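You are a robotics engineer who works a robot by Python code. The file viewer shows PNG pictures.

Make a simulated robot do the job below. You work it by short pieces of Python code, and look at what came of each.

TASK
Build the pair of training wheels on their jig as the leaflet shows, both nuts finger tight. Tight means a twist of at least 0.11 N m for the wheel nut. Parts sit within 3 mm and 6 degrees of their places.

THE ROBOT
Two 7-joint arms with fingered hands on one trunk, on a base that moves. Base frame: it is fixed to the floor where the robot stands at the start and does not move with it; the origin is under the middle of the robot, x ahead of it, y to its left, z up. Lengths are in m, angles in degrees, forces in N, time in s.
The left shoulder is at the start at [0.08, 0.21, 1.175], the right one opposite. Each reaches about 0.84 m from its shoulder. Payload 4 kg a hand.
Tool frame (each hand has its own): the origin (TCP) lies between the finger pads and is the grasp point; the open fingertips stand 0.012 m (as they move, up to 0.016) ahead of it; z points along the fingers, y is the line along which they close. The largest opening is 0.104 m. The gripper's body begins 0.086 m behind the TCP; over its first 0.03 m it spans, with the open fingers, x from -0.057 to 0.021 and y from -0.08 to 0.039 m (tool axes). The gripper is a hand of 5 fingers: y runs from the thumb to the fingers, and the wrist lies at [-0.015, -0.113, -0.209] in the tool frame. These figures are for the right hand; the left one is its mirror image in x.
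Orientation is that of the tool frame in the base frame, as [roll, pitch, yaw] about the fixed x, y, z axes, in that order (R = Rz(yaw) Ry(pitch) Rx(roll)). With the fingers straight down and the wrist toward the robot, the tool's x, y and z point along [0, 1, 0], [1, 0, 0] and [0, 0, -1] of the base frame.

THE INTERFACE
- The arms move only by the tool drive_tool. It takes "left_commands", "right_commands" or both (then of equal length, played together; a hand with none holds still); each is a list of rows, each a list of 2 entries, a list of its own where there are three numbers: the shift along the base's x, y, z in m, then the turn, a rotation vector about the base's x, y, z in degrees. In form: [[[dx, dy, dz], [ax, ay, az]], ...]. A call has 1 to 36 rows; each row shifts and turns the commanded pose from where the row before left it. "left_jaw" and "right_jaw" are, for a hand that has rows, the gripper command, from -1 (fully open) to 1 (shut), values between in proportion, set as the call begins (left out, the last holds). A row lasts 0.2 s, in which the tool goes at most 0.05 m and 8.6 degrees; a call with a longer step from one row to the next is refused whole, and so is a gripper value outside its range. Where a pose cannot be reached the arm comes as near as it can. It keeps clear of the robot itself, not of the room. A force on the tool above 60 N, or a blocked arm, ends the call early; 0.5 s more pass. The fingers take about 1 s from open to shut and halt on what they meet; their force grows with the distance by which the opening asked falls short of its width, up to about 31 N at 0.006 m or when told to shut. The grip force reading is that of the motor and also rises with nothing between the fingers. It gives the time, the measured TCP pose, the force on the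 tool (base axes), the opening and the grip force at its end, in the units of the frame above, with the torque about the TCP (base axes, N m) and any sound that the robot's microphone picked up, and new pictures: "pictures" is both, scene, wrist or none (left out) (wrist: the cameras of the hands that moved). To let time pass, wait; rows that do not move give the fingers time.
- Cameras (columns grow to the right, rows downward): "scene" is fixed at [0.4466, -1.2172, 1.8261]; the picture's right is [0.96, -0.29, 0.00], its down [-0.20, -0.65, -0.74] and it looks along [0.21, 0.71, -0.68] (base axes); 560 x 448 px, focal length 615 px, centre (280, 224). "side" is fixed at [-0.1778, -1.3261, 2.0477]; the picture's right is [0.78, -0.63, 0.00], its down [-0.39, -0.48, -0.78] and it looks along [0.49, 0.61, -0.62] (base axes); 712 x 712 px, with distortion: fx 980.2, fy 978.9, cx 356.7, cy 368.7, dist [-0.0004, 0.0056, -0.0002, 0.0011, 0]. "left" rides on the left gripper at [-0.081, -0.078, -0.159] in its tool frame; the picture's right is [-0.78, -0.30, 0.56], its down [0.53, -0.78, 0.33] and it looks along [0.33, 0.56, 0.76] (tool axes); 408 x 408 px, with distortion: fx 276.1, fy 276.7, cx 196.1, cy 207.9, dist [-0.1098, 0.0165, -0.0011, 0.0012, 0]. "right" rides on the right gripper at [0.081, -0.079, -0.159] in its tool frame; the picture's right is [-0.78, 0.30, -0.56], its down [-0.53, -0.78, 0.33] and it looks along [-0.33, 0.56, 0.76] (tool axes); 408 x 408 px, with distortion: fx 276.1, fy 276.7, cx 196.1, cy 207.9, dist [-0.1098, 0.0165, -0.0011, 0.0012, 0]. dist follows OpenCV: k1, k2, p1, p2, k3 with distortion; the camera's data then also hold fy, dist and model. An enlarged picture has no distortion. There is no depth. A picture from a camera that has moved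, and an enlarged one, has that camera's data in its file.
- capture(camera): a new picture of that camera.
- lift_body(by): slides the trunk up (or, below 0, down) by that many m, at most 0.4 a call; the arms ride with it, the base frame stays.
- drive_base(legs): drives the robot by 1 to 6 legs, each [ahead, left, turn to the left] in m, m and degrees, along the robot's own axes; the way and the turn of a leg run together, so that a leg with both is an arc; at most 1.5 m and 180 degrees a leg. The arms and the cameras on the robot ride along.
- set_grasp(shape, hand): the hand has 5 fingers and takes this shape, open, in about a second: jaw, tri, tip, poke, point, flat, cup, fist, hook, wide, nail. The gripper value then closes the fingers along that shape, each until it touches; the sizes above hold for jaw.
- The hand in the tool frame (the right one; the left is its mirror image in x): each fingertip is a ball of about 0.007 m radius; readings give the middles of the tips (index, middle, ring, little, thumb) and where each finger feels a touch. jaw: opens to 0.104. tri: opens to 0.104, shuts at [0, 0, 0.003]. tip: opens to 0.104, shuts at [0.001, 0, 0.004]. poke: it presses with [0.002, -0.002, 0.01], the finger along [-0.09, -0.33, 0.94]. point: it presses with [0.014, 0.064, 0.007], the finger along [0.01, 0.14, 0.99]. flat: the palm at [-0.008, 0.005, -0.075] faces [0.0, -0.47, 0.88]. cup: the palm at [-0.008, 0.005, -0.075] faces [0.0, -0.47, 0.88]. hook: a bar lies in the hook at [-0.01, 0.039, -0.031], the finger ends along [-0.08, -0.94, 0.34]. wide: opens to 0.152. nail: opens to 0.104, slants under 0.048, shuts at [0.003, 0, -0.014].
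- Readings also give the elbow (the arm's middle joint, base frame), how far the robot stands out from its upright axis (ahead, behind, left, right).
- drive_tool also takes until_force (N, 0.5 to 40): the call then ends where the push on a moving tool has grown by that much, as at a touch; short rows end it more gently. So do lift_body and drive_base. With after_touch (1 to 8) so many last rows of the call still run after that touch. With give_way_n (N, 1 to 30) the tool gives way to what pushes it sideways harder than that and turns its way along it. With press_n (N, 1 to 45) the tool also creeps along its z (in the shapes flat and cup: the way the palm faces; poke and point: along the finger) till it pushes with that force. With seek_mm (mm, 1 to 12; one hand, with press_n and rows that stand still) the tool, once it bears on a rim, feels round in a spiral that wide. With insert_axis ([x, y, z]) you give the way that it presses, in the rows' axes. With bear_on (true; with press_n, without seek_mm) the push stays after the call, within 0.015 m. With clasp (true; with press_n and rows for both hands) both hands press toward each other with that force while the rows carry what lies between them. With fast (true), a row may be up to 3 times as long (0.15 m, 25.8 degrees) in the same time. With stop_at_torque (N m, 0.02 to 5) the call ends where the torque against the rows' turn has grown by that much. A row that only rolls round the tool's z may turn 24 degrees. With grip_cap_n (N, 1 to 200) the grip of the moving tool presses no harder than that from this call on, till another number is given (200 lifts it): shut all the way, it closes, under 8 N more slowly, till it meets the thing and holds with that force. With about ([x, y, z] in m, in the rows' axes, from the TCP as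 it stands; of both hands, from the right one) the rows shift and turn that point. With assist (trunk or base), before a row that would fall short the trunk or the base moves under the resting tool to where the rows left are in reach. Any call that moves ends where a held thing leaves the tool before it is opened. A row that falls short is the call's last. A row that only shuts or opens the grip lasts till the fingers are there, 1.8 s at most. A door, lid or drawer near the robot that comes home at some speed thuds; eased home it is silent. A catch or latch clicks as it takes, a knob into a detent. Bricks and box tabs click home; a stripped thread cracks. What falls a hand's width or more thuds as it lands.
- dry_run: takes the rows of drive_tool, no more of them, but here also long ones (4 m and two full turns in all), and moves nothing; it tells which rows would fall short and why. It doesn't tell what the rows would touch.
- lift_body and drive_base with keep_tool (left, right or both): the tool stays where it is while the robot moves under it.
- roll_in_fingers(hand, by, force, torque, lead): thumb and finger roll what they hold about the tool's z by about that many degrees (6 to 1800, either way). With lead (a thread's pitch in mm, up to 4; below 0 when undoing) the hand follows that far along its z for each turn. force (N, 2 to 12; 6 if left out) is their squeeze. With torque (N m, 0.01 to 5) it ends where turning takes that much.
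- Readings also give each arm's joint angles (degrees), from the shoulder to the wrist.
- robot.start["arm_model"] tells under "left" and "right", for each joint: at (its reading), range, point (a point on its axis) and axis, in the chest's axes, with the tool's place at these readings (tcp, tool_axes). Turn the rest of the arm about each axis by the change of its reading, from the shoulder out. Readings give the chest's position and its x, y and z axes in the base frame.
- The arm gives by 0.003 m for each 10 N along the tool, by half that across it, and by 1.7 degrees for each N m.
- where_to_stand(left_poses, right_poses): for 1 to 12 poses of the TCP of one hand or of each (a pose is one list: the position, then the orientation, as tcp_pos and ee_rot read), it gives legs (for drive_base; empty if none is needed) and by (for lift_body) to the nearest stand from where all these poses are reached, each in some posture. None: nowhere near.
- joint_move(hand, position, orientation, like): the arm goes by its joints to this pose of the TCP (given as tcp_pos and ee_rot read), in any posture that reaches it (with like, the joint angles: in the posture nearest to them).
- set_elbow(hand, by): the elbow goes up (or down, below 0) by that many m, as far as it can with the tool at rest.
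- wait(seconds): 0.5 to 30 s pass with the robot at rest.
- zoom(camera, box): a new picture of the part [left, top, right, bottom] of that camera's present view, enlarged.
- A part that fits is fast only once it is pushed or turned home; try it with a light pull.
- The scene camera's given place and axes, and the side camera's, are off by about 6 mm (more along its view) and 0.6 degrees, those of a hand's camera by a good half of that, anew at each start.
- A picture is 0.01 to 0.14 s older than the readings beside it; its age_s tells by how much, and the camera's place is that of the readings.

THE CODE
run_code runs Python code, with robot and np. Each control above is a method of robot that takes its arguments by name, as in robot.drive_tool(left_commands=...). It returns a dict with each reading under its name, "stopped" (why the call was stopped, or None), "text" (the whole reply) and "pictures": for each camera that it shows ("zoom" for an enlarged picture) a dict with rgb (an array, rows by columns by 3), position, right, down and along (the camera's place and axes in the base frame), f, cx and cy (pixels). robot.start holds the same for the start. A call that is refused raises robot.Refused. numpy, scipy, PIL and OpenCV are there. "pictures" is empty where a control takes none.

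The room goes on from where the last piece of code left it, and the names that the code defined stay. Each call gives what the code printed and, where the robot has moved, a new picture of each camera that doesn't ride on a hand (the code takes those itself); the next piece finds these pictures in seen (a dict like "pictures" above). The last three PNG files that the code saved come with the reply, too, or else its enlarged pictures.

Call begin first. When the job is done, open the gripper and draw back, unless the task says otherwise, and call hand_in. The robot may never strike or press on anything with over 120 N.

Request:
begin()

```text
The code runs in /workdir/runs/start0.
t: 0.0
left_tcp_pos: [0.5301, -0.0333, 1.1823]
left_ee_rot: [-179.8, -0.2, 90.1]
left_ft_force: [0.0, -0.3, 0.2]
left_moment: [0.0, -0.04, 0.0]
left_opening: 0.1036
left_finger_force: 0.0
left_shape: jaw
left_fingertips: [[-0.0068, 0.0581, 0.0031], [0.0107, 0.0581, 0.0038], [0.0277, 0.0601, 0.0001], [0.0431, 0.057, -0.0188], [-0.0004, -0.06, 0.002]]
left_joint angles: [-44.1, 83.3, 14.9, 73.0, -41.3, -115.4, 6.5]
left_elbow: [0.2867, 0.0, 1.121]
right_tcp_pos: [0.3756, -0.4814, 1.0825]
right_ee_rot: [-179.9, -0.2, 90.0]
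right_ft_force: [0.3, -0.8, 1.1]
right_moment: [-0.02, 0.0, -0.02]
right_opening: 0.1036
right_finger_force: 0.0
right_shape: jaw
right_fingertips: [[0.0055, 0.0579, 0.0034], [-0.0113, 0.0591, 0.0038], [-0.0273, 0.059, -0.0001], [-0.0433, 0.0576, -0.0187], [0.0007, -0.0593, 0.0018]]
right_joint angles: [77.4, 63.0, -24.4, 100.0, 62.9, -115.4, -10.1]
right_elbow: [0.1284, -0.4669, 1.0216]
trunk travel left (down, up): [-0.55, 0.29]
robot x, y, heading: [0.0013, -0.0006, -0.0]
stands out: [0.606, 0.27, 0.299, 0.544]
chest position: [0.0027, -0.0034, 1.1751]
chest axes: [[1.0, 0.0, -0.0023], [0.0, 1.0, 0.002], [0.0023, -0.002, 1.0]]
at 0 s; pictures: scene, side
```

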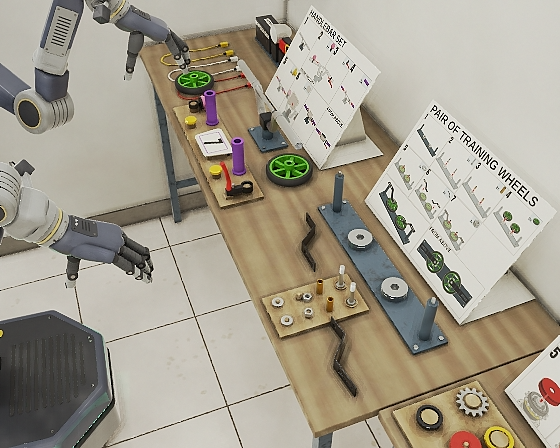

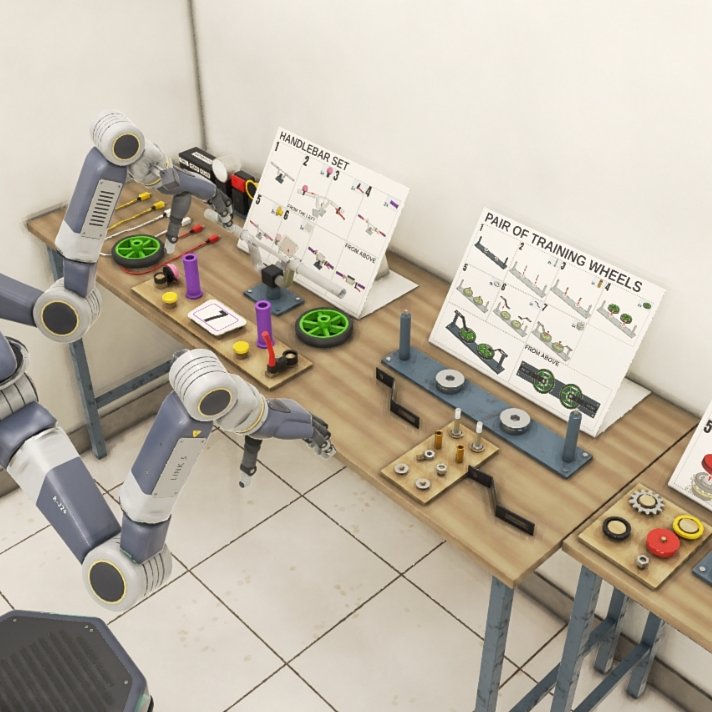

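```python
from PIL import Image
import numpy as np, cv2, time
def save(p, name, scale=1):
    im = Image.fromarray(p['rgb'] if isinstance(p, dict) else p)
    if scale!=1: im = im.resize((int(im.width*scale), int(im.height*scale)), Image.LANCZOS)
    im.save(name)
r = robot.zoom(camera='side', box=[425,200,675,450]); save(r['pictures']['zoom'],'a.png')
print(r['text'], r['pictures']['zoom']['rgb'].shape)
r = robot.zoom(camera='scene', box=[350,95,560,325]); save(r['pictures']['zoom'],'b.png')
r = robot.zoom(camera='side', box=[360,300,610,550]); save(r['pictures']['zoom'],'c.png')
print(robot.start.keys())
print(robot.start['arm_model'])
```

```text
2.84 times; it has an f, cx and cy of its own (712, 712, 3)
dict_keys(['stopped', 'text', 't', 'left_tcp_pos', 'left_ee_rot', 'left_ft_force', 'left_moment', 'left_opening', 'left_finger_force', 'left_shape', 'left_fingertips', 'left_joint angles', 'left_elbow', 'right_tcp_pos', 'right_ee_rot', 'right_ft_force', 'right_moment', 'right_opening', 'right_finger_force', 'right_shape', 'right_fingertips', 'right_joint angles', 'right_elbow', 'trunk travel left (down, up)', 'robot x, y, heading', 'stands out', 'chest position', 'chest axes', 'pictures', 'arm_model'])
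{'left': {'at': [-44.14, 83.3, 14.91, 72.97, -41.32, -115.44, 6.46], 'range': [[-107.0, 107.0], [-66.0, 124.0], [-147.0, 147.0], [2.0, 147.0], [-164.0, 164.0], [-115.0, 115.0], [-172.0, 172.0]], 'point': [[0.0772, 0.2124, 0.0699], [0.0773, 0.2123, -0.0001], [0.1415, 0.15, -0.0104], [0.2861, 0.0026, -0.0534], [0.3177, 0.0069, 0.0393], [0.4106, -0.0134, 0.2198], [0.4529, -0.0135, 0.164]], 'axis': [[-0.0023, 0.002, 1.0], [-0.6964, -0.7176, -0.0002], [-0.713, 0.6919, 0.1136], [-0.652, -0.7139, 0.2555], [-0.4554, 0.0993, -0.8847], [-0.0895, -0.9938, -0.0655], [-0.6042, 0.0019, 0.7968]], 'slides': [False, False, False, False, False, False, False], 'tcp': [0.5247, -0.0289, 0.0109], 'tool_axes': [[-0.0001, 1.0, -0.0025], [1.0, 0.0001, 0.003], [0.003, -0.0025, -1.0]]}, 'right': {'at': [77.42, 63.04, -24.36, 100.01, 62.92, -115.39, -10.06], 'range': [[-107.0, 107.0], [-66.0, 124.0], [-147.0, 147.0], [2.0, 147.0], [-164.0, 164.0], [-115.0, 115.0], [-172.0, 172.0]], 'point': [[0.0772, -0.2076, 0.0707], [0.0773, -0.2077, 0.0007], [0.0949, -0.2861, -0.0399], [0.1261, -0.4627, -0.1509], [0.1637, -0.4594, -0.0604], [0.2553, -0.4911, 0.119], [0.2976, -0.4913, 0.0633]], 'axis': [[0.0023, -0.002, -1.0], [-0.976, -0.2179, -0.0018], [0.1952, -0.8708, -0.4512], [-0.8492, -0.3802, 0.3665], [0.4493, -0.1554, 0.8798], [-0.1393, -0.9849, -0.1028], [0.6046, -0.0024, -0.7965]], 'slides': [False, False, False, False, False, False, False], 'tcp': [0.3695, -0.4767, -0.0898], 'tool_axes': [[0.0002, 1.0, -0.0029], [1.0, -0.0001, 0.0035], [0.0035, -0.0029, -1.0]]}}
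at 0 s; pictures: a.png, b.png, c.png
```

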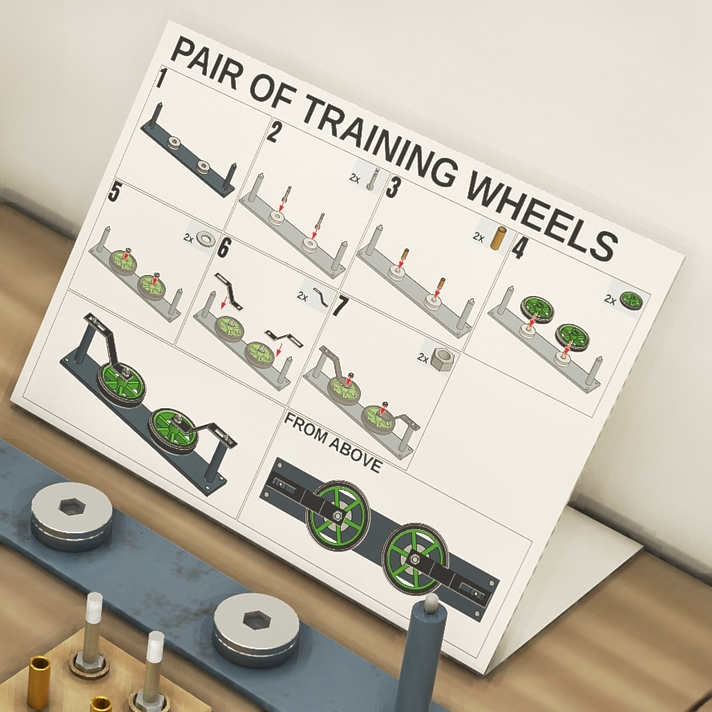

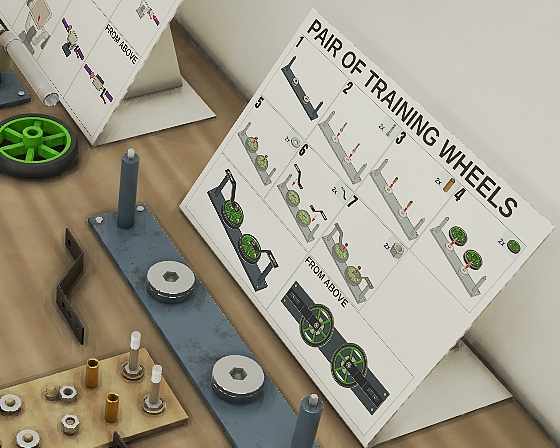

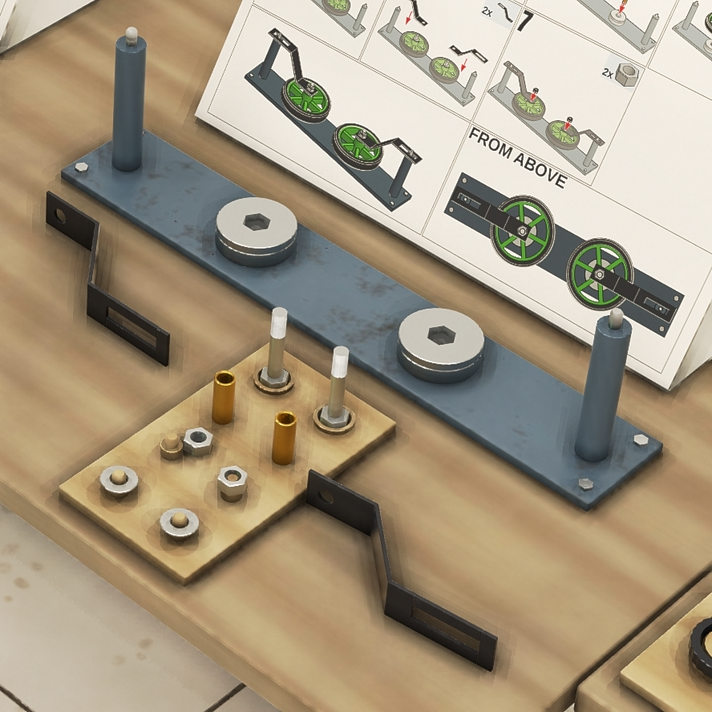

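```python
r = robot.zoom(camera='side', box=[445,215,565,335]); save(r['pictures']['zoom'],'a.png')
r = robot.zoom(camera='side', box=[535,240,665,370]); save(r['pictures']['zoom'],'b.png')
r = robot.zoom(camera='side', box=[432,295,552,415]); save(r['pictures']['zoom'],'c.png')
```

```text
at 0 s; pictures: a.png, b.png, c.png
```

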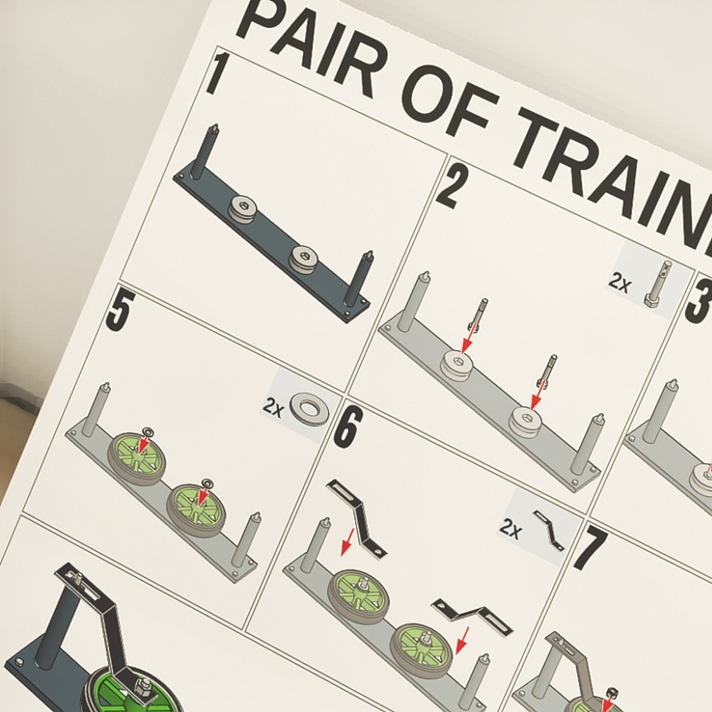

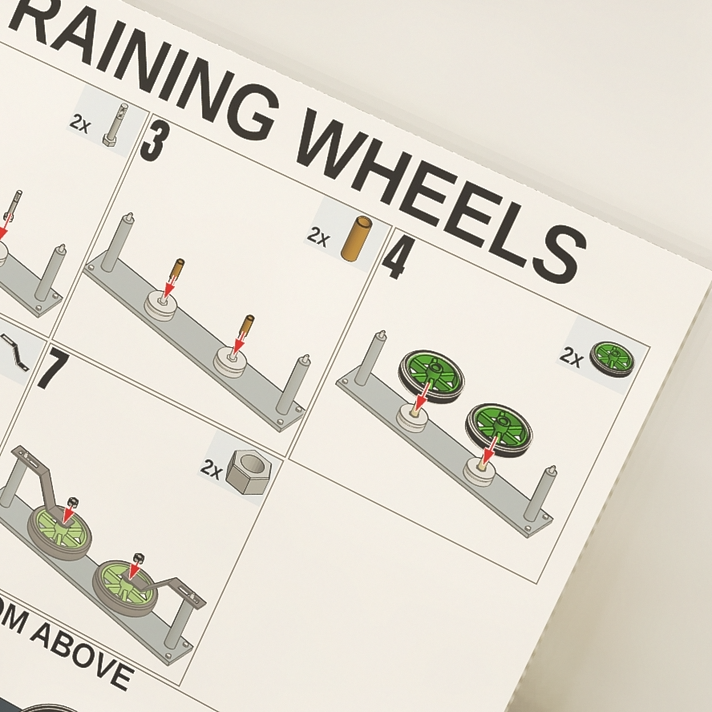

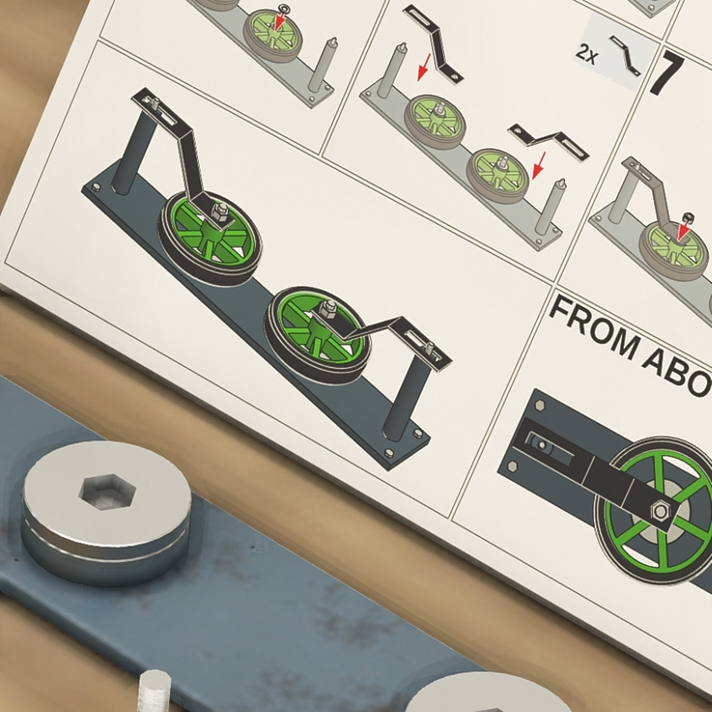

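```python
r = robot.zoom(camera='side', box=[500,320,620,440]); save(r['pictures']['zoom'],'a.png')
r = robot.zoom(camera='side', box=[380,395,500,515]); save(r['pictures']['zoom'],'b.png')
r = robot.zoom(camera='scene', box=[255,250,385,354]); save(r['pictures']['zoom'],'c.png')
```

```text
at 0 s; pictures: a.png, b.png, c.png
```

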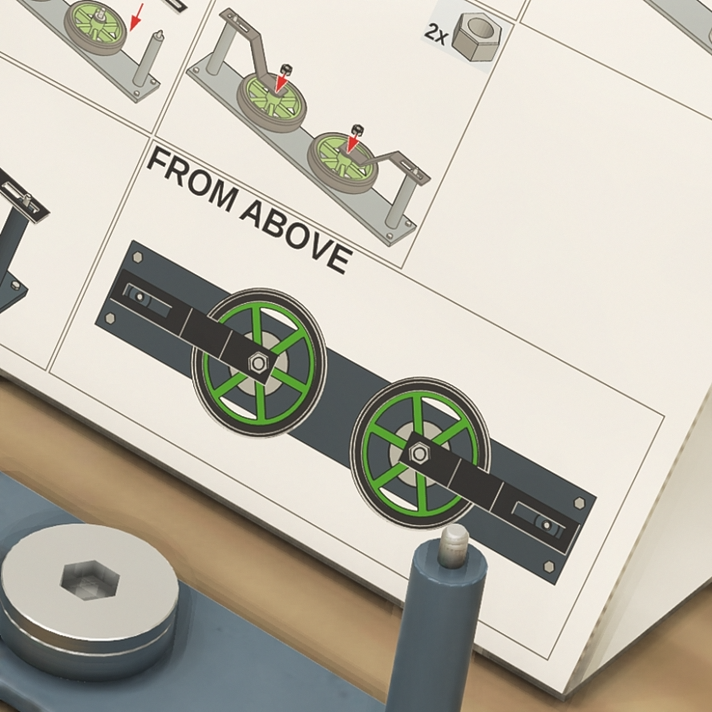

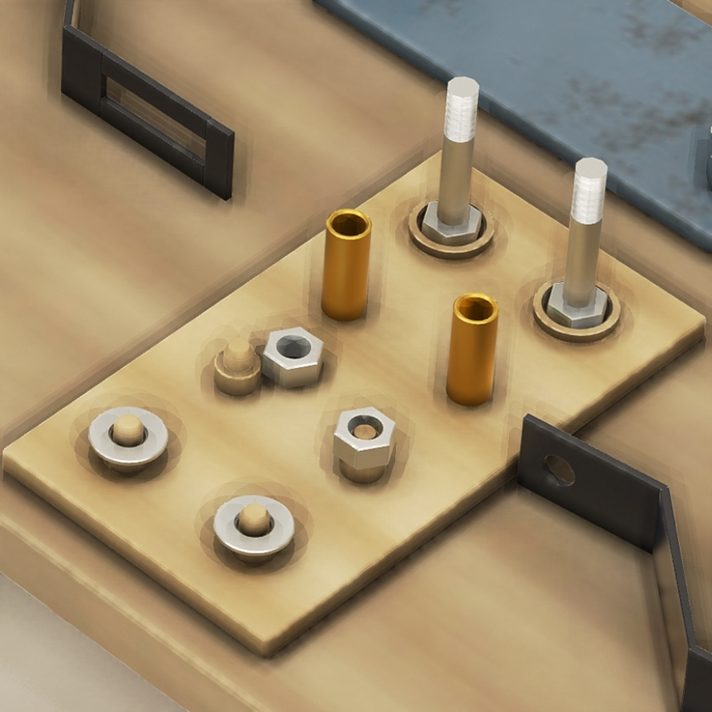

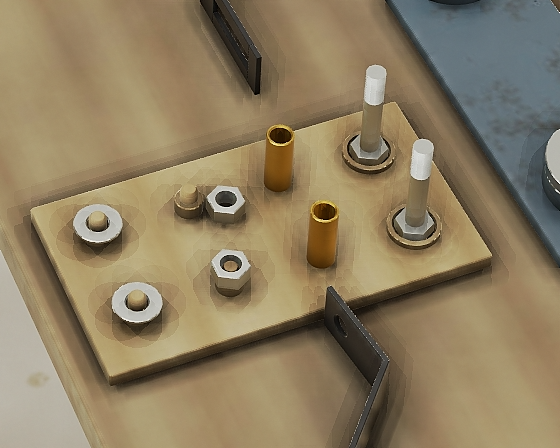

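```python
r = robot.zoom(camera='side', box=[265,265,385,385]); save(r['pictures']['zoom'],'a.png')
r = robot.zoom(camera='side', box=[85,180,225,320]); save(r['pictures']['zoom'],'b.png')
r = robot.zoom(camera='scene', box=[140,20,340,180]); save(r['pictures']['zoom'],'c.png')
p=r['pictures']['zoom']; print({k:v for k,v in p.items() if k!='rgb'})
p=robot.start['pictures']['side']; print({k:v for k,v in p.items() if k!='rgb'})
```

```text
{'position': array([ 0.4466, -1.2172,  1.8261]), 'right': array([ 0.9569, -0.2904,  0.    ]), 'down': array([-0.1962, -0.6464, -0.7373]), 'along': array([ 0.2141,  0.7055, -0.6756]), 'f': 1723.2, 'cx': 392.0, 'cy': 571.2, 'age_s': 0.077}
{'position': array([-0.1778, -1.3261,  2.0477]), 'right': array([ 0.7765, -0.6301,  0.    ]), 'down': array([-0.3912, -0.482 , -0.784 ]), 'along': array([ 0.494 ,  0.6088, -0.6208]), 'f': 980.2, 'cx': 356.7, 'cy': 368.7, 'fy': 978.9, 'dist': array([-0.0004,  0.0056, -0.0002,  0.0011,  0.    ]), 'model': 'radial', 'age_s': 0.086}
at 0 s; pictures: a.png, b.png, c.png
```

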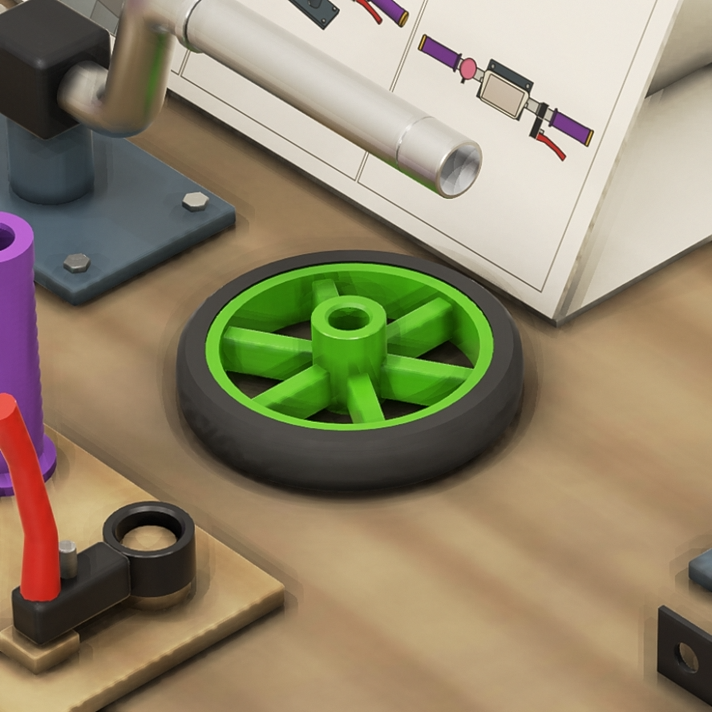

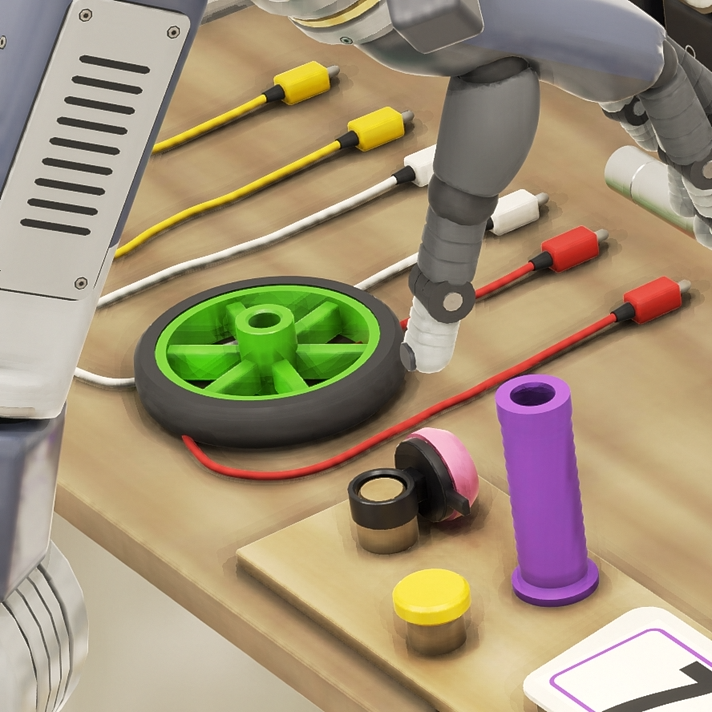

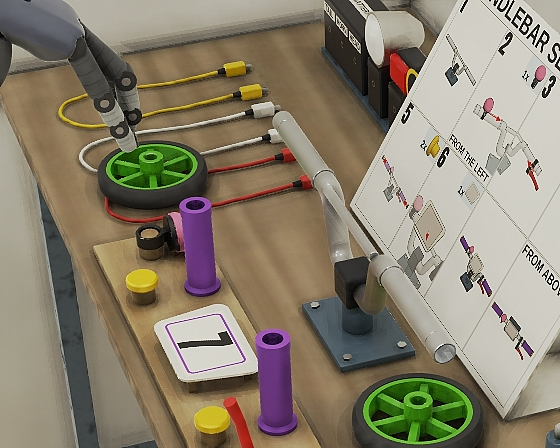

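```python
from scipy.spatial.transform import Rotation as Rot
from PIL import ImageDraw
np.set_printoptions(precision=4, suppress=True, linewidth=160)
def K_of(p):
    return np.array([[p['f'],0,p['cx']],[0,p.get('fy',p['f']),p['cy']],[0,0,1.]])
def ray(p,u,v):
    d = p.get('dist')
    if d is not None:
        x,y = cv2.undistortPointsIter(np.array([[[u,v]]],float),K_of(p),np.array(d,float),None,None,(3,50,1e-9))[0,0]
    else:
        x=(u-p['cx'])/p['f']; y=(v-p['cy'])/p.get('fy',p['f'])
    w = x*np.array(p['right'])+y*np.array(p['down'])+np.array(p['along'])
    return np.array(p['position'],float), w/np.linalg.norm(w)
def proj(p,X):
    X=np.atleast_2d(np.array(X,float))-np.array(p['position'])
    Xc=np.stack([X@p['right'],X@p['down'],X@p['along']],1)
    d=p.get('dist'); d=np.zeros(5) if d is None else np.array(d,float)
    uv,_=cv2.projectPoints(Xc.reshape(-1,1,3),np.zeros(3),np.zeros(3),K_of(p),d)
    return uv.reshape(-1,2).squeeze()
def onz(p,u,v,z):
    o,w=ray(p,u,v); return o+w*(z-o[2])/w[2]
def tri(*obs):
    A=np.zeros((3,3));b=np.zeros(3);rs=[]
    for p,u,v in obs:
        o,w=ray(p,u,v);M=np.eye(3)-np.outer(w,w);A+=M;b+=M@o;rs.append((o,w))
    X=np.linalg.solve(A,b)
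    return X,[round(float(np.linalg.norm(np.cross(X-o,w)))*1000,2) for o,w in rs]
def zoom(cam,box):
    return robot.zoom(camera=cam,box=[int(round(b)) for b in box])['pictures']['zoom']
def cap(cam):
    return robot.capture(camera=cam)['pictures'][cam]
S0=robot.start['pictures']['side']; C0=robot.start['pictures']['scene']
zs=zoom('side',[380,395,500,515]); zc=zoom('scene',[255,250,385,354])
pts={'boltL':((462,87),(376,72)),'boltR':((591,167),(423,146)),'slvL':((348,222),(280,133)),'slvR':((476,307),(323,210)),
'nutL':((294,347),(227,198)),'nutR':((365,425),(231,262)),'wL':((128,432),(97,221)),'wR':((254,520),(137,300)),
'trayFR':((266,645),(111,377)),'trayFL':((4,452),(31,209)),'trayBR':((706,318),(491,256)),'brRtop':((528,414),(330,286)), 'brLtop':((234,131),(261,58))}
for k,(a,b) in pts.items(): print(k,*tri((zs,*a),(zc,*b)))
pts={'wheelA':((323,318),(289,165)),'wheelB':((137,243),(194,77)),'postL':((406,312),(340,173)),'postR':((577,410),(433,298)),'sockL':((450,378),(360,237)),'sockR':((515,418),(395,287)),
'tablecornerR':((514,580),(314,430))}
for k,(a,b) in pts.items(): print(k,*tri((S0,*a),(C0,*b)))
```

```text
boltL [ 0.8487 -0.3631  0.8442] [0.91, 0.91]
boltR [ 0.8524 -0.4173  0.8451] [1.31, 1.31]
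slvL [ 0.7958 -0.3689  0.821 ] [0.81, 0.81]
slvR [ 0.7985 -0.4241  0.8224] [1.2, 1.2]
nutL [ 0.7642 -0.3804  0.7941] [0.97, 0.97]
nutR [ 0.7496 -0.4281  0.8045] [1.43, 1.43]
wL [ 0.6947 -0.3806  0.8   ] [0.88, 0.88]
wR [ 0.6991 -0.4337  0.7998] [1.46, 1.46]
trayFR [ 0.6763 -0.4651  0.7866] [1.3, 1.3]
trayFL [ 0.6674 -0.3541  0.7885] [0.62, 0.62]
trayBR [ 0.8837 -0.4448  0.7819] [1.79, 1.79]
brRtop [ 0.7909 -0.4569  0.8054] [1.63, 1.63]
brLtop [ 0.8102 -0.3005  0.804 ] [1.15, 1.15]
wheelA [0.8643 0.0741 0.8054] [2.18, 2.18]
wheelB [0.7043 0.6094 0.8105] [2.15, 2.15]
postL [ 0.9356 -0.1133  0.8961] [1.34, 1.34]
postR [ 0.9666 -0.5421  0.8991] [0.97, 0.97]
sockL [ 0.9439 -0.2441  0.7983] [0.31, 0.31]
sockR [ 0.9594 -0.4115  0.7944] [1.57, 1.57]
tablecornerR [ 0.6731 -0.6838  0.7885] [1.1, 1.1]
at 0 s; pictures: 014_zoom.png, 015_zoom.png
```

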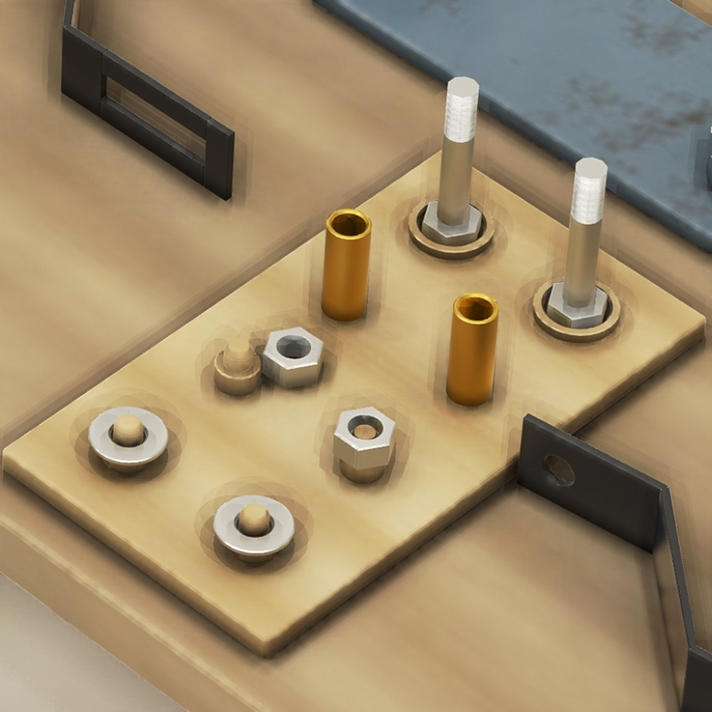

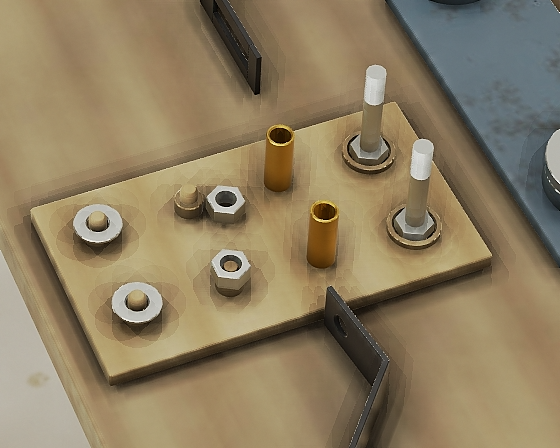

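```python
z1=zoom('side',[225,380,345,500]); save(z1,'a.png')
p=cap('right'); save(p,'b.png',2); print({k:v for k,v in p.items() if k!='rgb'})
p=cap('left'); save(p,'c.png',2)
r=robot.where_to_stand(right_poses=[[0.95,-0.41,0.83,180,0,94],[0.94,-0.24,0.83,180,0,94],[0.70,-0.40,0.80,180,0,94],[0.95,-0.41,0.95,180,0,94],[0.70,-0.40,0.95,180,0,94]])
print(r)
```

```text
{'position': array([ 0.2956, -0.3999,  1.2413]), 'right': array([ 0.2952, -0.7772,  0.5556]), 'down': array([-0.7773, -0.5336, -0.3334]), 'along': array([ 0.5555, -0.3334, -0.7616]), 'f': 276.1, 'cx': 196.1, 'cy': 207.9, 'fy': 276.7, 'dist': array([-0.1098,  0.0165, -0.0011,  0.0012,  0.    ]), 'model': 'radial', 'age_s': 0.034}
{'stopped': None, 'text': 'legs: [[0.3, -0.15, 0.0]]\nby: 0.0', 'legs': [[0.3, -0.15, 0.0]], 'by': 0.0, 'pictures': {}}
at 0 s; pictures: scene, side, a.png, b.png, c.png
```

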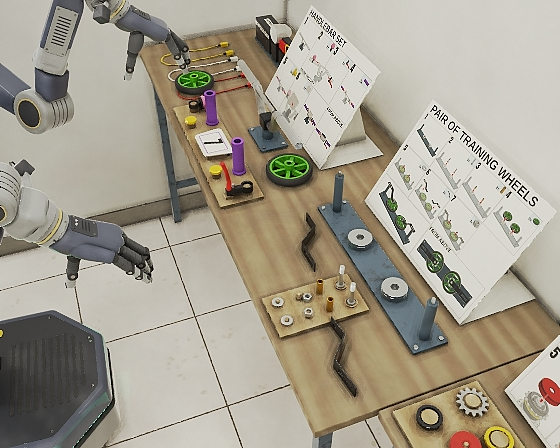

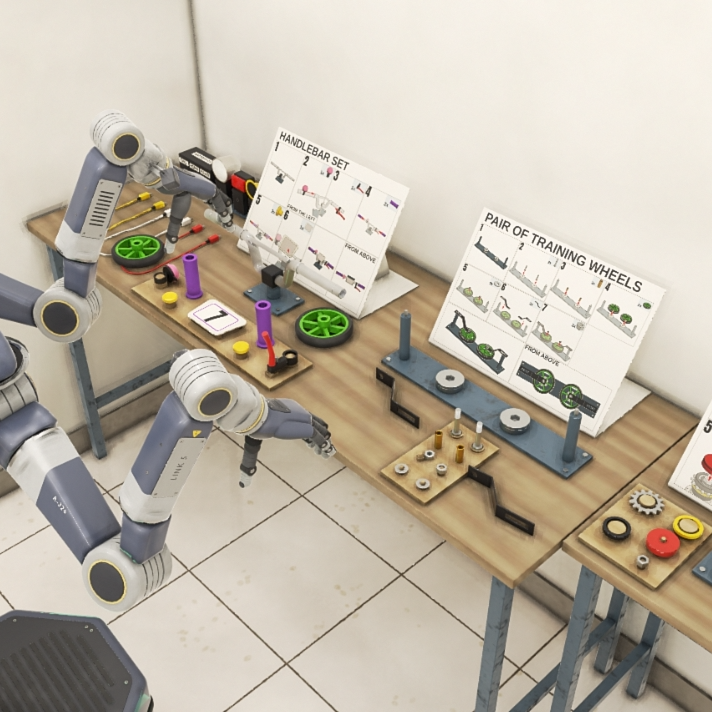

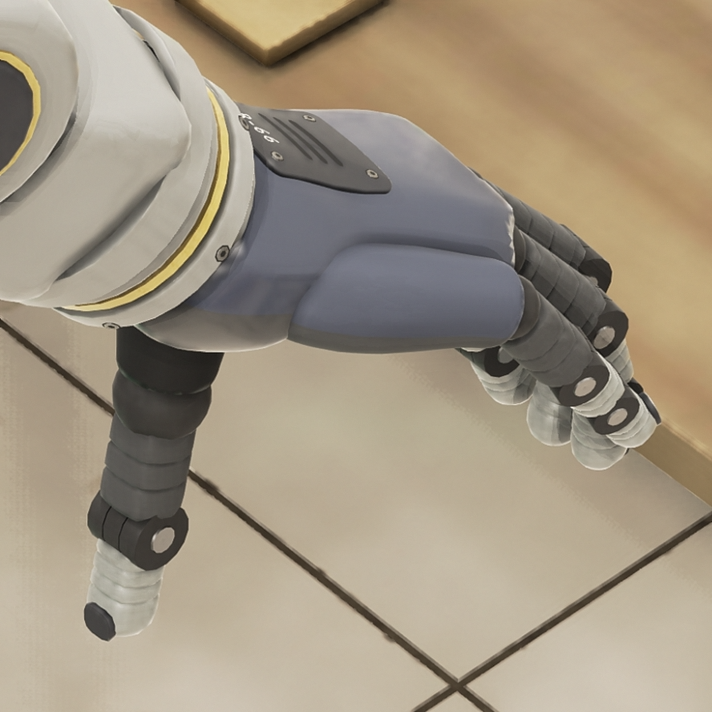

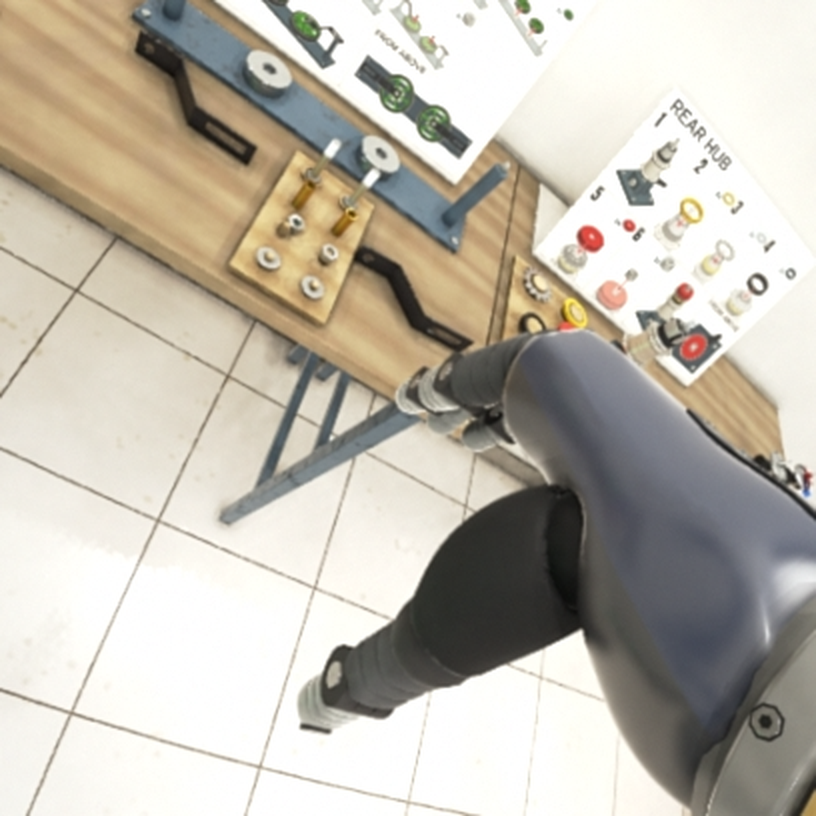

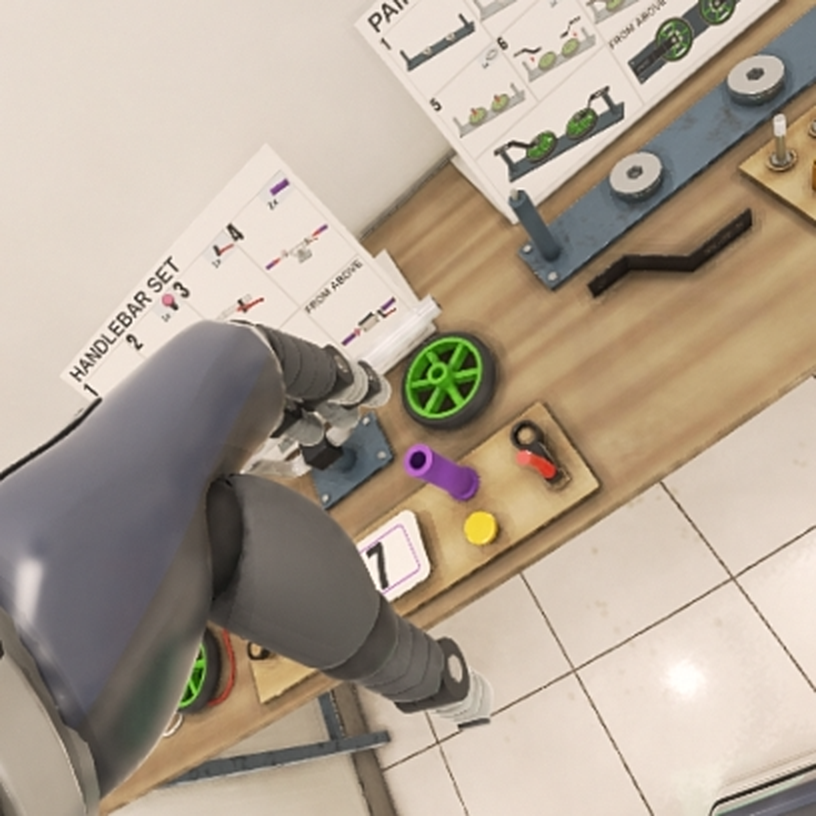

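```python
ST=dict(robot.start)
def upd(r):
    global ST
    for k,v in r.items():
        if k not in('pictures',): ST[k]=v
    return r
def Rm(rpy): return Rot.from_euler('xyz',rpy,degrees=True).as_matrix()
def rpy(R): return Rot.from_matrix(R).as_euler('xyz',degrees=True)
def Rv(v): return Rot.from_rotvec(np.array(v,float),degrees=True).as_matrix()
def Rz(a): return Rv([0,0,a])
def pose(h): return np.array(ST[h+'_tcp_pos'],float), Rm(ST[h+'_ee_rot'])
def Rdown(yaw=0): return Rz(yaw)@np.array([[0,1,0],[1,0,0],[0,0,-1.]])
def rows_to(h,pos=None,R=None,step=0.03,astep=6,frm=None,nmin=1):
    p0,R0=frm if frm is not None else pose(h)
    d=np.zeros(3) if pos is None else np.array(pos,float)-p0
    a=np.zeros(3) if R is None else Rot.from_matrix(R@R0.T).as_rotvec(degrees=True)
    n=int(max(nmin,np.ceil(np.linalg.norm(d)/step),np.ceil(np.linalg.norm(a)/astep)))
    return [[(d/n).tolist(),(a/n).tolist()] for _ in range(n)]
ZR=[[0,0,0],[0,0,0]]
def brief(h,r=None):
    r=r or ST
    print(f"[{h}] t={r['t']} pos={np.array(r[h+'_tcp_pos'])} rot={r[h+'_ee_rot']} F={r[h+'_ft_force']} M={r[h+'_moment']} open={r[h+'_opening']} grip={r[h+'_finger_force']} stopped={r.get('stopped')}")
def drive(h,rows,jaw=None,quiet=False,**kw):
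    a={h+'_commands':rows}
    if jaw is not None: a[h+'_jaw']=float(jaw)
    r=upd(robot.drive_tool(**a,**kw))
    if not quiet or r['stopped']: brief(h,r)
    return r
def move(h,pos=None,R=None,step=0.03,astep=6,jaw=None,quiet=False,**kw):
    rows=rows_to(h,pos,R,step,astep)
    while rows:
        r=drive(h,rows[:36],jaw=jaw,quiet=quiet,**kw); rows=rows[36:]
        if r['stopped']: break
    return r
def dry(h,pos=None,R=None,**k):
    r=robot.dry_run(**{h+'_commands':rows_to(h,pos,R,0.045,8,**k)}); print(r['text']); return r
AM=robot.start['arm_model']
def fk(h,q):
    m=AM[h]; R=np.eye(3); t=np.zeros(3); pts=[]
    for i in range(7):
        a=np.array(m['axis'][i]); a=a/np.linalg.norm(a); p=np.array(m['point'][i])
        pts.append(R@p+t)
        Ri=Rv(a*(q[i]-m['at'][i])); t=R@(p-Ri@p)+t; R=R@Ri
    return R@np.array(m['tcp'])+t, R@np.array(m['tool_axes']).T, np.array(pts)
dry('left',[0.40,0.42,1.15],Rdown(0))
dry('left',[0.40,0.35,1.10],Rdown(-20))
```

```text
every row is in reach
left fingertips at the last pose, as now bent (base frame): [[0.457, 0.415, 1.149], [0.458, 0.432, 1.148], [0.459, 0.449, 1.152], [0.456, 0.464, 1.171], [0.34, 0.421, 1.15]]
every row is in reach
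left fingertips at the last pose, as now bent (base frame): [[0.451, 0.325, 1.099], [0.458, 0.341, 1.098], [0.465, 0.356, 1.102], [0.467, 0.372, 1.121], [0.343, 0.371, 1.1]]
at 0 s; pictures: scene, side
```

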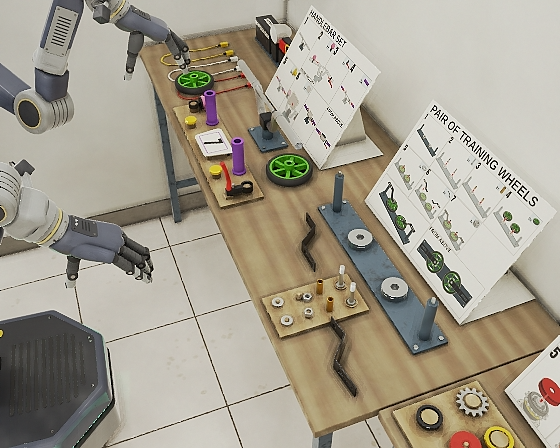

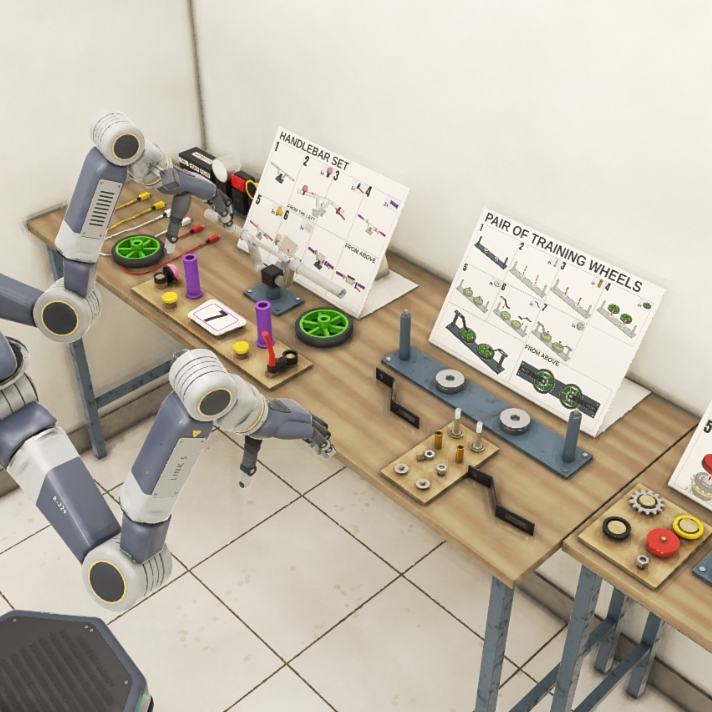

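```python
move('left',[0.38,0.38,1.10],Rdown(0))
move('right',[0.42,-0.30,1.05],Rdown(0))
r=upd(robot.drive_base(legs=[[0.28,-0.12,0]])); print(r['text'])
```

```text
[left] t=3.7 pos=[0.3805 0.3799 1.1   ] rot=[179.8, 0.0, 89.9] F=[-0.8, 0.2, 0.0] M=[0.02, -0.02, 0.01] open=0.1036 grip=0.1 stopped=None
[right] t=6.2 pos=[ 0.4189 -0.2993  1.0502] rot=[179.9, 0.1, 90.0] F=[-0.5, -0.7, -0.2] M=[-0.01, 0.01, -0.03] open=0.1036 grip=0.0 stopped=None
t: 8.8
left_tcp_pos: [0.6628, 0.2575, 1.0999]
left_ee_rot: [179.8, 0.1, 89.7]
left_ft_force: [-0.8, 0.9, -0.4]
left_moment: [-0.02, 0.01, -0.03]
left_opening: 0.1036
left_finger_force: 0.0
left_shape: jaw
left_fingertips: [[-0.0068, 0.0581, 0.0031], [0.0107, 0.0581, 0.0038], [0.0277, 0.0601, 0.0001], [0.0431, 0.057, -0.0188], [-0.0004, -0.06, 0.002]]
left_joint angles: [-17.2, 111.7, 71.0, 113.7, -80.0, -103.3, -95.0]
left_elbow: [0.6225, -0.0158, 1.2795]
right_tcp_pos: [0.697, -0.4233, 1.0503]
right_ee_rot: [179.9, 0.3, 89.7]
right_ft_force: [0.5, -0.1, 0.2]
right_moment: [0.02, -0.02, 0.01]
right_opening: 0.1036
right_finger_force: 0.0
right_shape: jaw
right_fingertips: [[0.0055, 0.0579, 0.0034], [-0.0113, 0.0591, 0.0038], [-0.0273, 0.059, -0.0001], [-0.0433, 0.0576, -0.0187], [0.0007, -0.0593, 0.0018]]
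right_joint angles: [72.9, 71.2, -53.8, 121.3, 66.4, -100.0, 31.5]
right_elbow: [0.4225, -0.6062, 1.0683]
trunk travel left (down, up): [-0.55, 0.29]
robot x, y, heading: [0.2796, -0.1213, -0.3]
stands out: [0.496, 0.27, 0.443, 0.559]
chest position: [0.2821, -0.1224, 1.1751]
chest axes: [[1.0, -0.0053, -0.003], [0.0053, 1.0, 0.001], [0.003, -0.001, 1.0]]
at 9 s; pictures: scene, side
```

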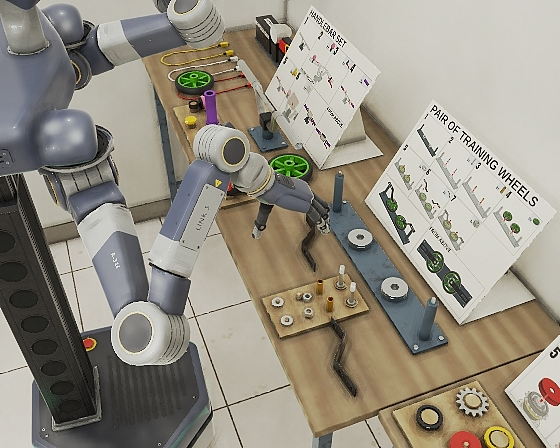

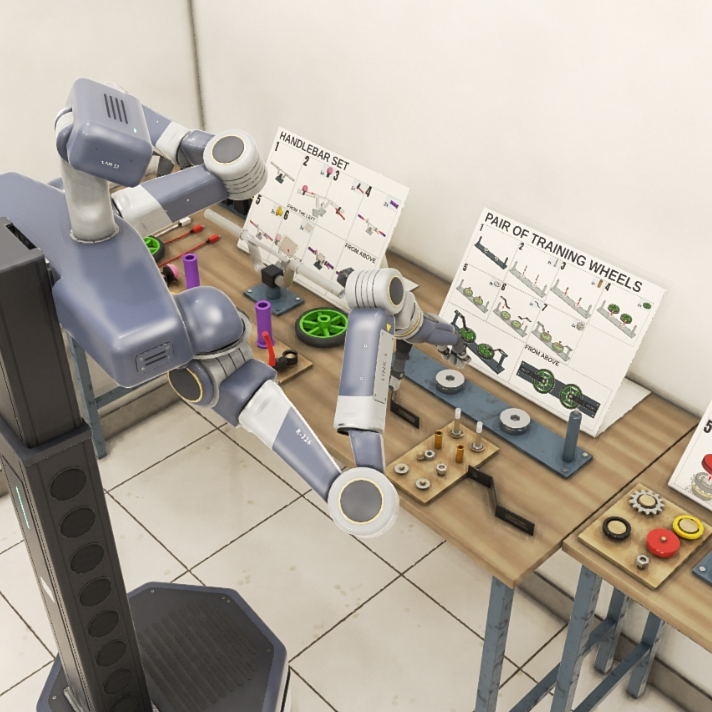

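```python
r=upd(robot.set_grasp(shape='tip',hand='right')); print(r['right_fingertips'])
move('right',[0.76,-0.40,0.95],Rdown(0))
print(ST['right_joint angles'],ST['right_elbow'])
def mosaic(cam,box,n):
    l,t,r_,b=box; w=(r_-l)/n; hh=(b-t)/n; tiles=[]
    for j in range(n):
        for i in range(n):
            tiles.append(zoom(cam,[l+i*w,t+j*hh,l+(i+1)*w,t+(j+1)*hh]))
    return tiles
t0=time.time()
tl=mosaic('right',[0,0,408,408],3); print(time.time()-t0)
for p in tl: print({k:v for k,v in p.items() if k!='rgb'})
im=np.vstack([np.hstack([tl[j*3+i]['rgb'] for i in range(3)]) for j in range(3)]); save(im,'a.png')
```

```text
[[0.0012, 0.058, 0.0029], [-0.0091, -0.0043, -0.0432], [-0.0252, -0.0072, -0.0497], [-0.0363, -0.0088, -0.056], [0.0007, -0.0593, 0.0018]]
[right] t=11.2 pos=[ 0.7606 -0.3996  0.9507] rot=[-179.7, 0.2, 90.2] F=[0.3, -0.3, 0.4] M=[0.03, -0.02, 0.0] open=0.1043 grip=0.0 stopped=None
[67.2, 59.5, -70.6, 112.5, 46.5, -85.5, 29.4] [0.4399, -0.5744, 1.0189]
6.047801971435547
{'position': array([ 0.6823, -0.3161,  1.1097]), 'right': array([ 0.3014, -0.7725,  0.5589]), 'down': array([-0.7762, -0.5392, -0.3267]), 'along': array([ 0.5537, -0.3353, -0.7622]), 'f': 692.1, 'cx': 560.3, 'cy': 589.8, 'age_s': 0.037}
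{'position': array([ 0.6823, -0.3161,  1.1097]), 'right': array([ 0.3014, -0.7725,  0.5589]), 'down': array([-0.7762, -0.5392, -0.3267]), 'along': array([ 0.5537, -0.3353, -0.7622]), 'f': 748.7, 'cx': 181.5, 'cy': 603.7, 'age_s': 0.037}
{'position': array([ 0.6823, -0.3161,  1.1097]), 'right': array([ 0.3014, -0.7725,  0.5589]), 'down': array([-0.7762, -0.5392, -0.3267]), 'along': array([ 0.5537, -0.3353, -0.7622]), 'f': 686.1, 'cx': -191.3, 'cy': 587.7, 'age_s': 0.037}
{'position': array([ 0.6823, -0.3161,  1.1097]), 'right': array([ 0.3014, -0.7725,  0.5589]), 'down': array([-0.7762, -0.5392, -0.3267]), 'along': array([ 0.5537, -0.3353, -0.7622]), 'f': 752.4, 'cx': 572.8, 'cy': 214.7, 'age_s': 0.037}
{'position': array([ 0.6823, -0.3161,  1.1097]), 'right': array([ 0.3014, -0.7725,  0.5589]), 'down': array([-0.7762, -0.5392, -0.3267]), 'along': array([ 0.5537, -0.3353, -0.7622]), 'f': 817.4, 'cx': 180.2, 'cy': 215.5, 'age_s': 0.037}
{'position': array([ 0.6823, -0.3161,  1.1097]), 'right': array([ 0.3014, -0.7725,  0.5589]), 'down': array([-0.7762, -0.5392, -0.3267]), 'along': array([ 0.5537, -0.3353, -0.7622]), 'f': 744.0, 'cx': -206.2, 'cy': 214.6, 'age_s': 0.037}
{'position': array([ 0.6823, -0.3161,  1.1097]), 'right': array([ 0.3014, -0.7725,  0.5589]), 'down': array([-0.7762, -0.5392, -0.3267]), 'along': array([ 0.5537, -0.3353, -0.7622]), 'f': 691.7, 'cx': 560.2, 'cy': -162.3, 'age_s': 0.037}
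{'position': array([ 0.6823, -0.3161,  1.1097]), 'right': array([ 0.3014, -0.7725,  0.5589]), 'down': array([-0.7762, -0.5392, -0.3267]), 'along': array([ 0.5537, -0.3353, -0.7622]), 'f': 749.5, 'cx': 181.3, 'cy': -174.9, 'age_s': 0.037}
{'position': array([ 0.6823, -0.3161,  1.1097]), 'right': array([ 0.3014, -0.7725,  0.5589]), 'down': array([-0.7762, -0.5392, -0.3267]), 'along': array([ 0.5537, -0.3353, -0.7622]), 'f': 684.9, 'cx': -191.0, 'cy': -160.0, 'age_s': 0.037}
at 11 s; pictures: scene, side, a.png
```

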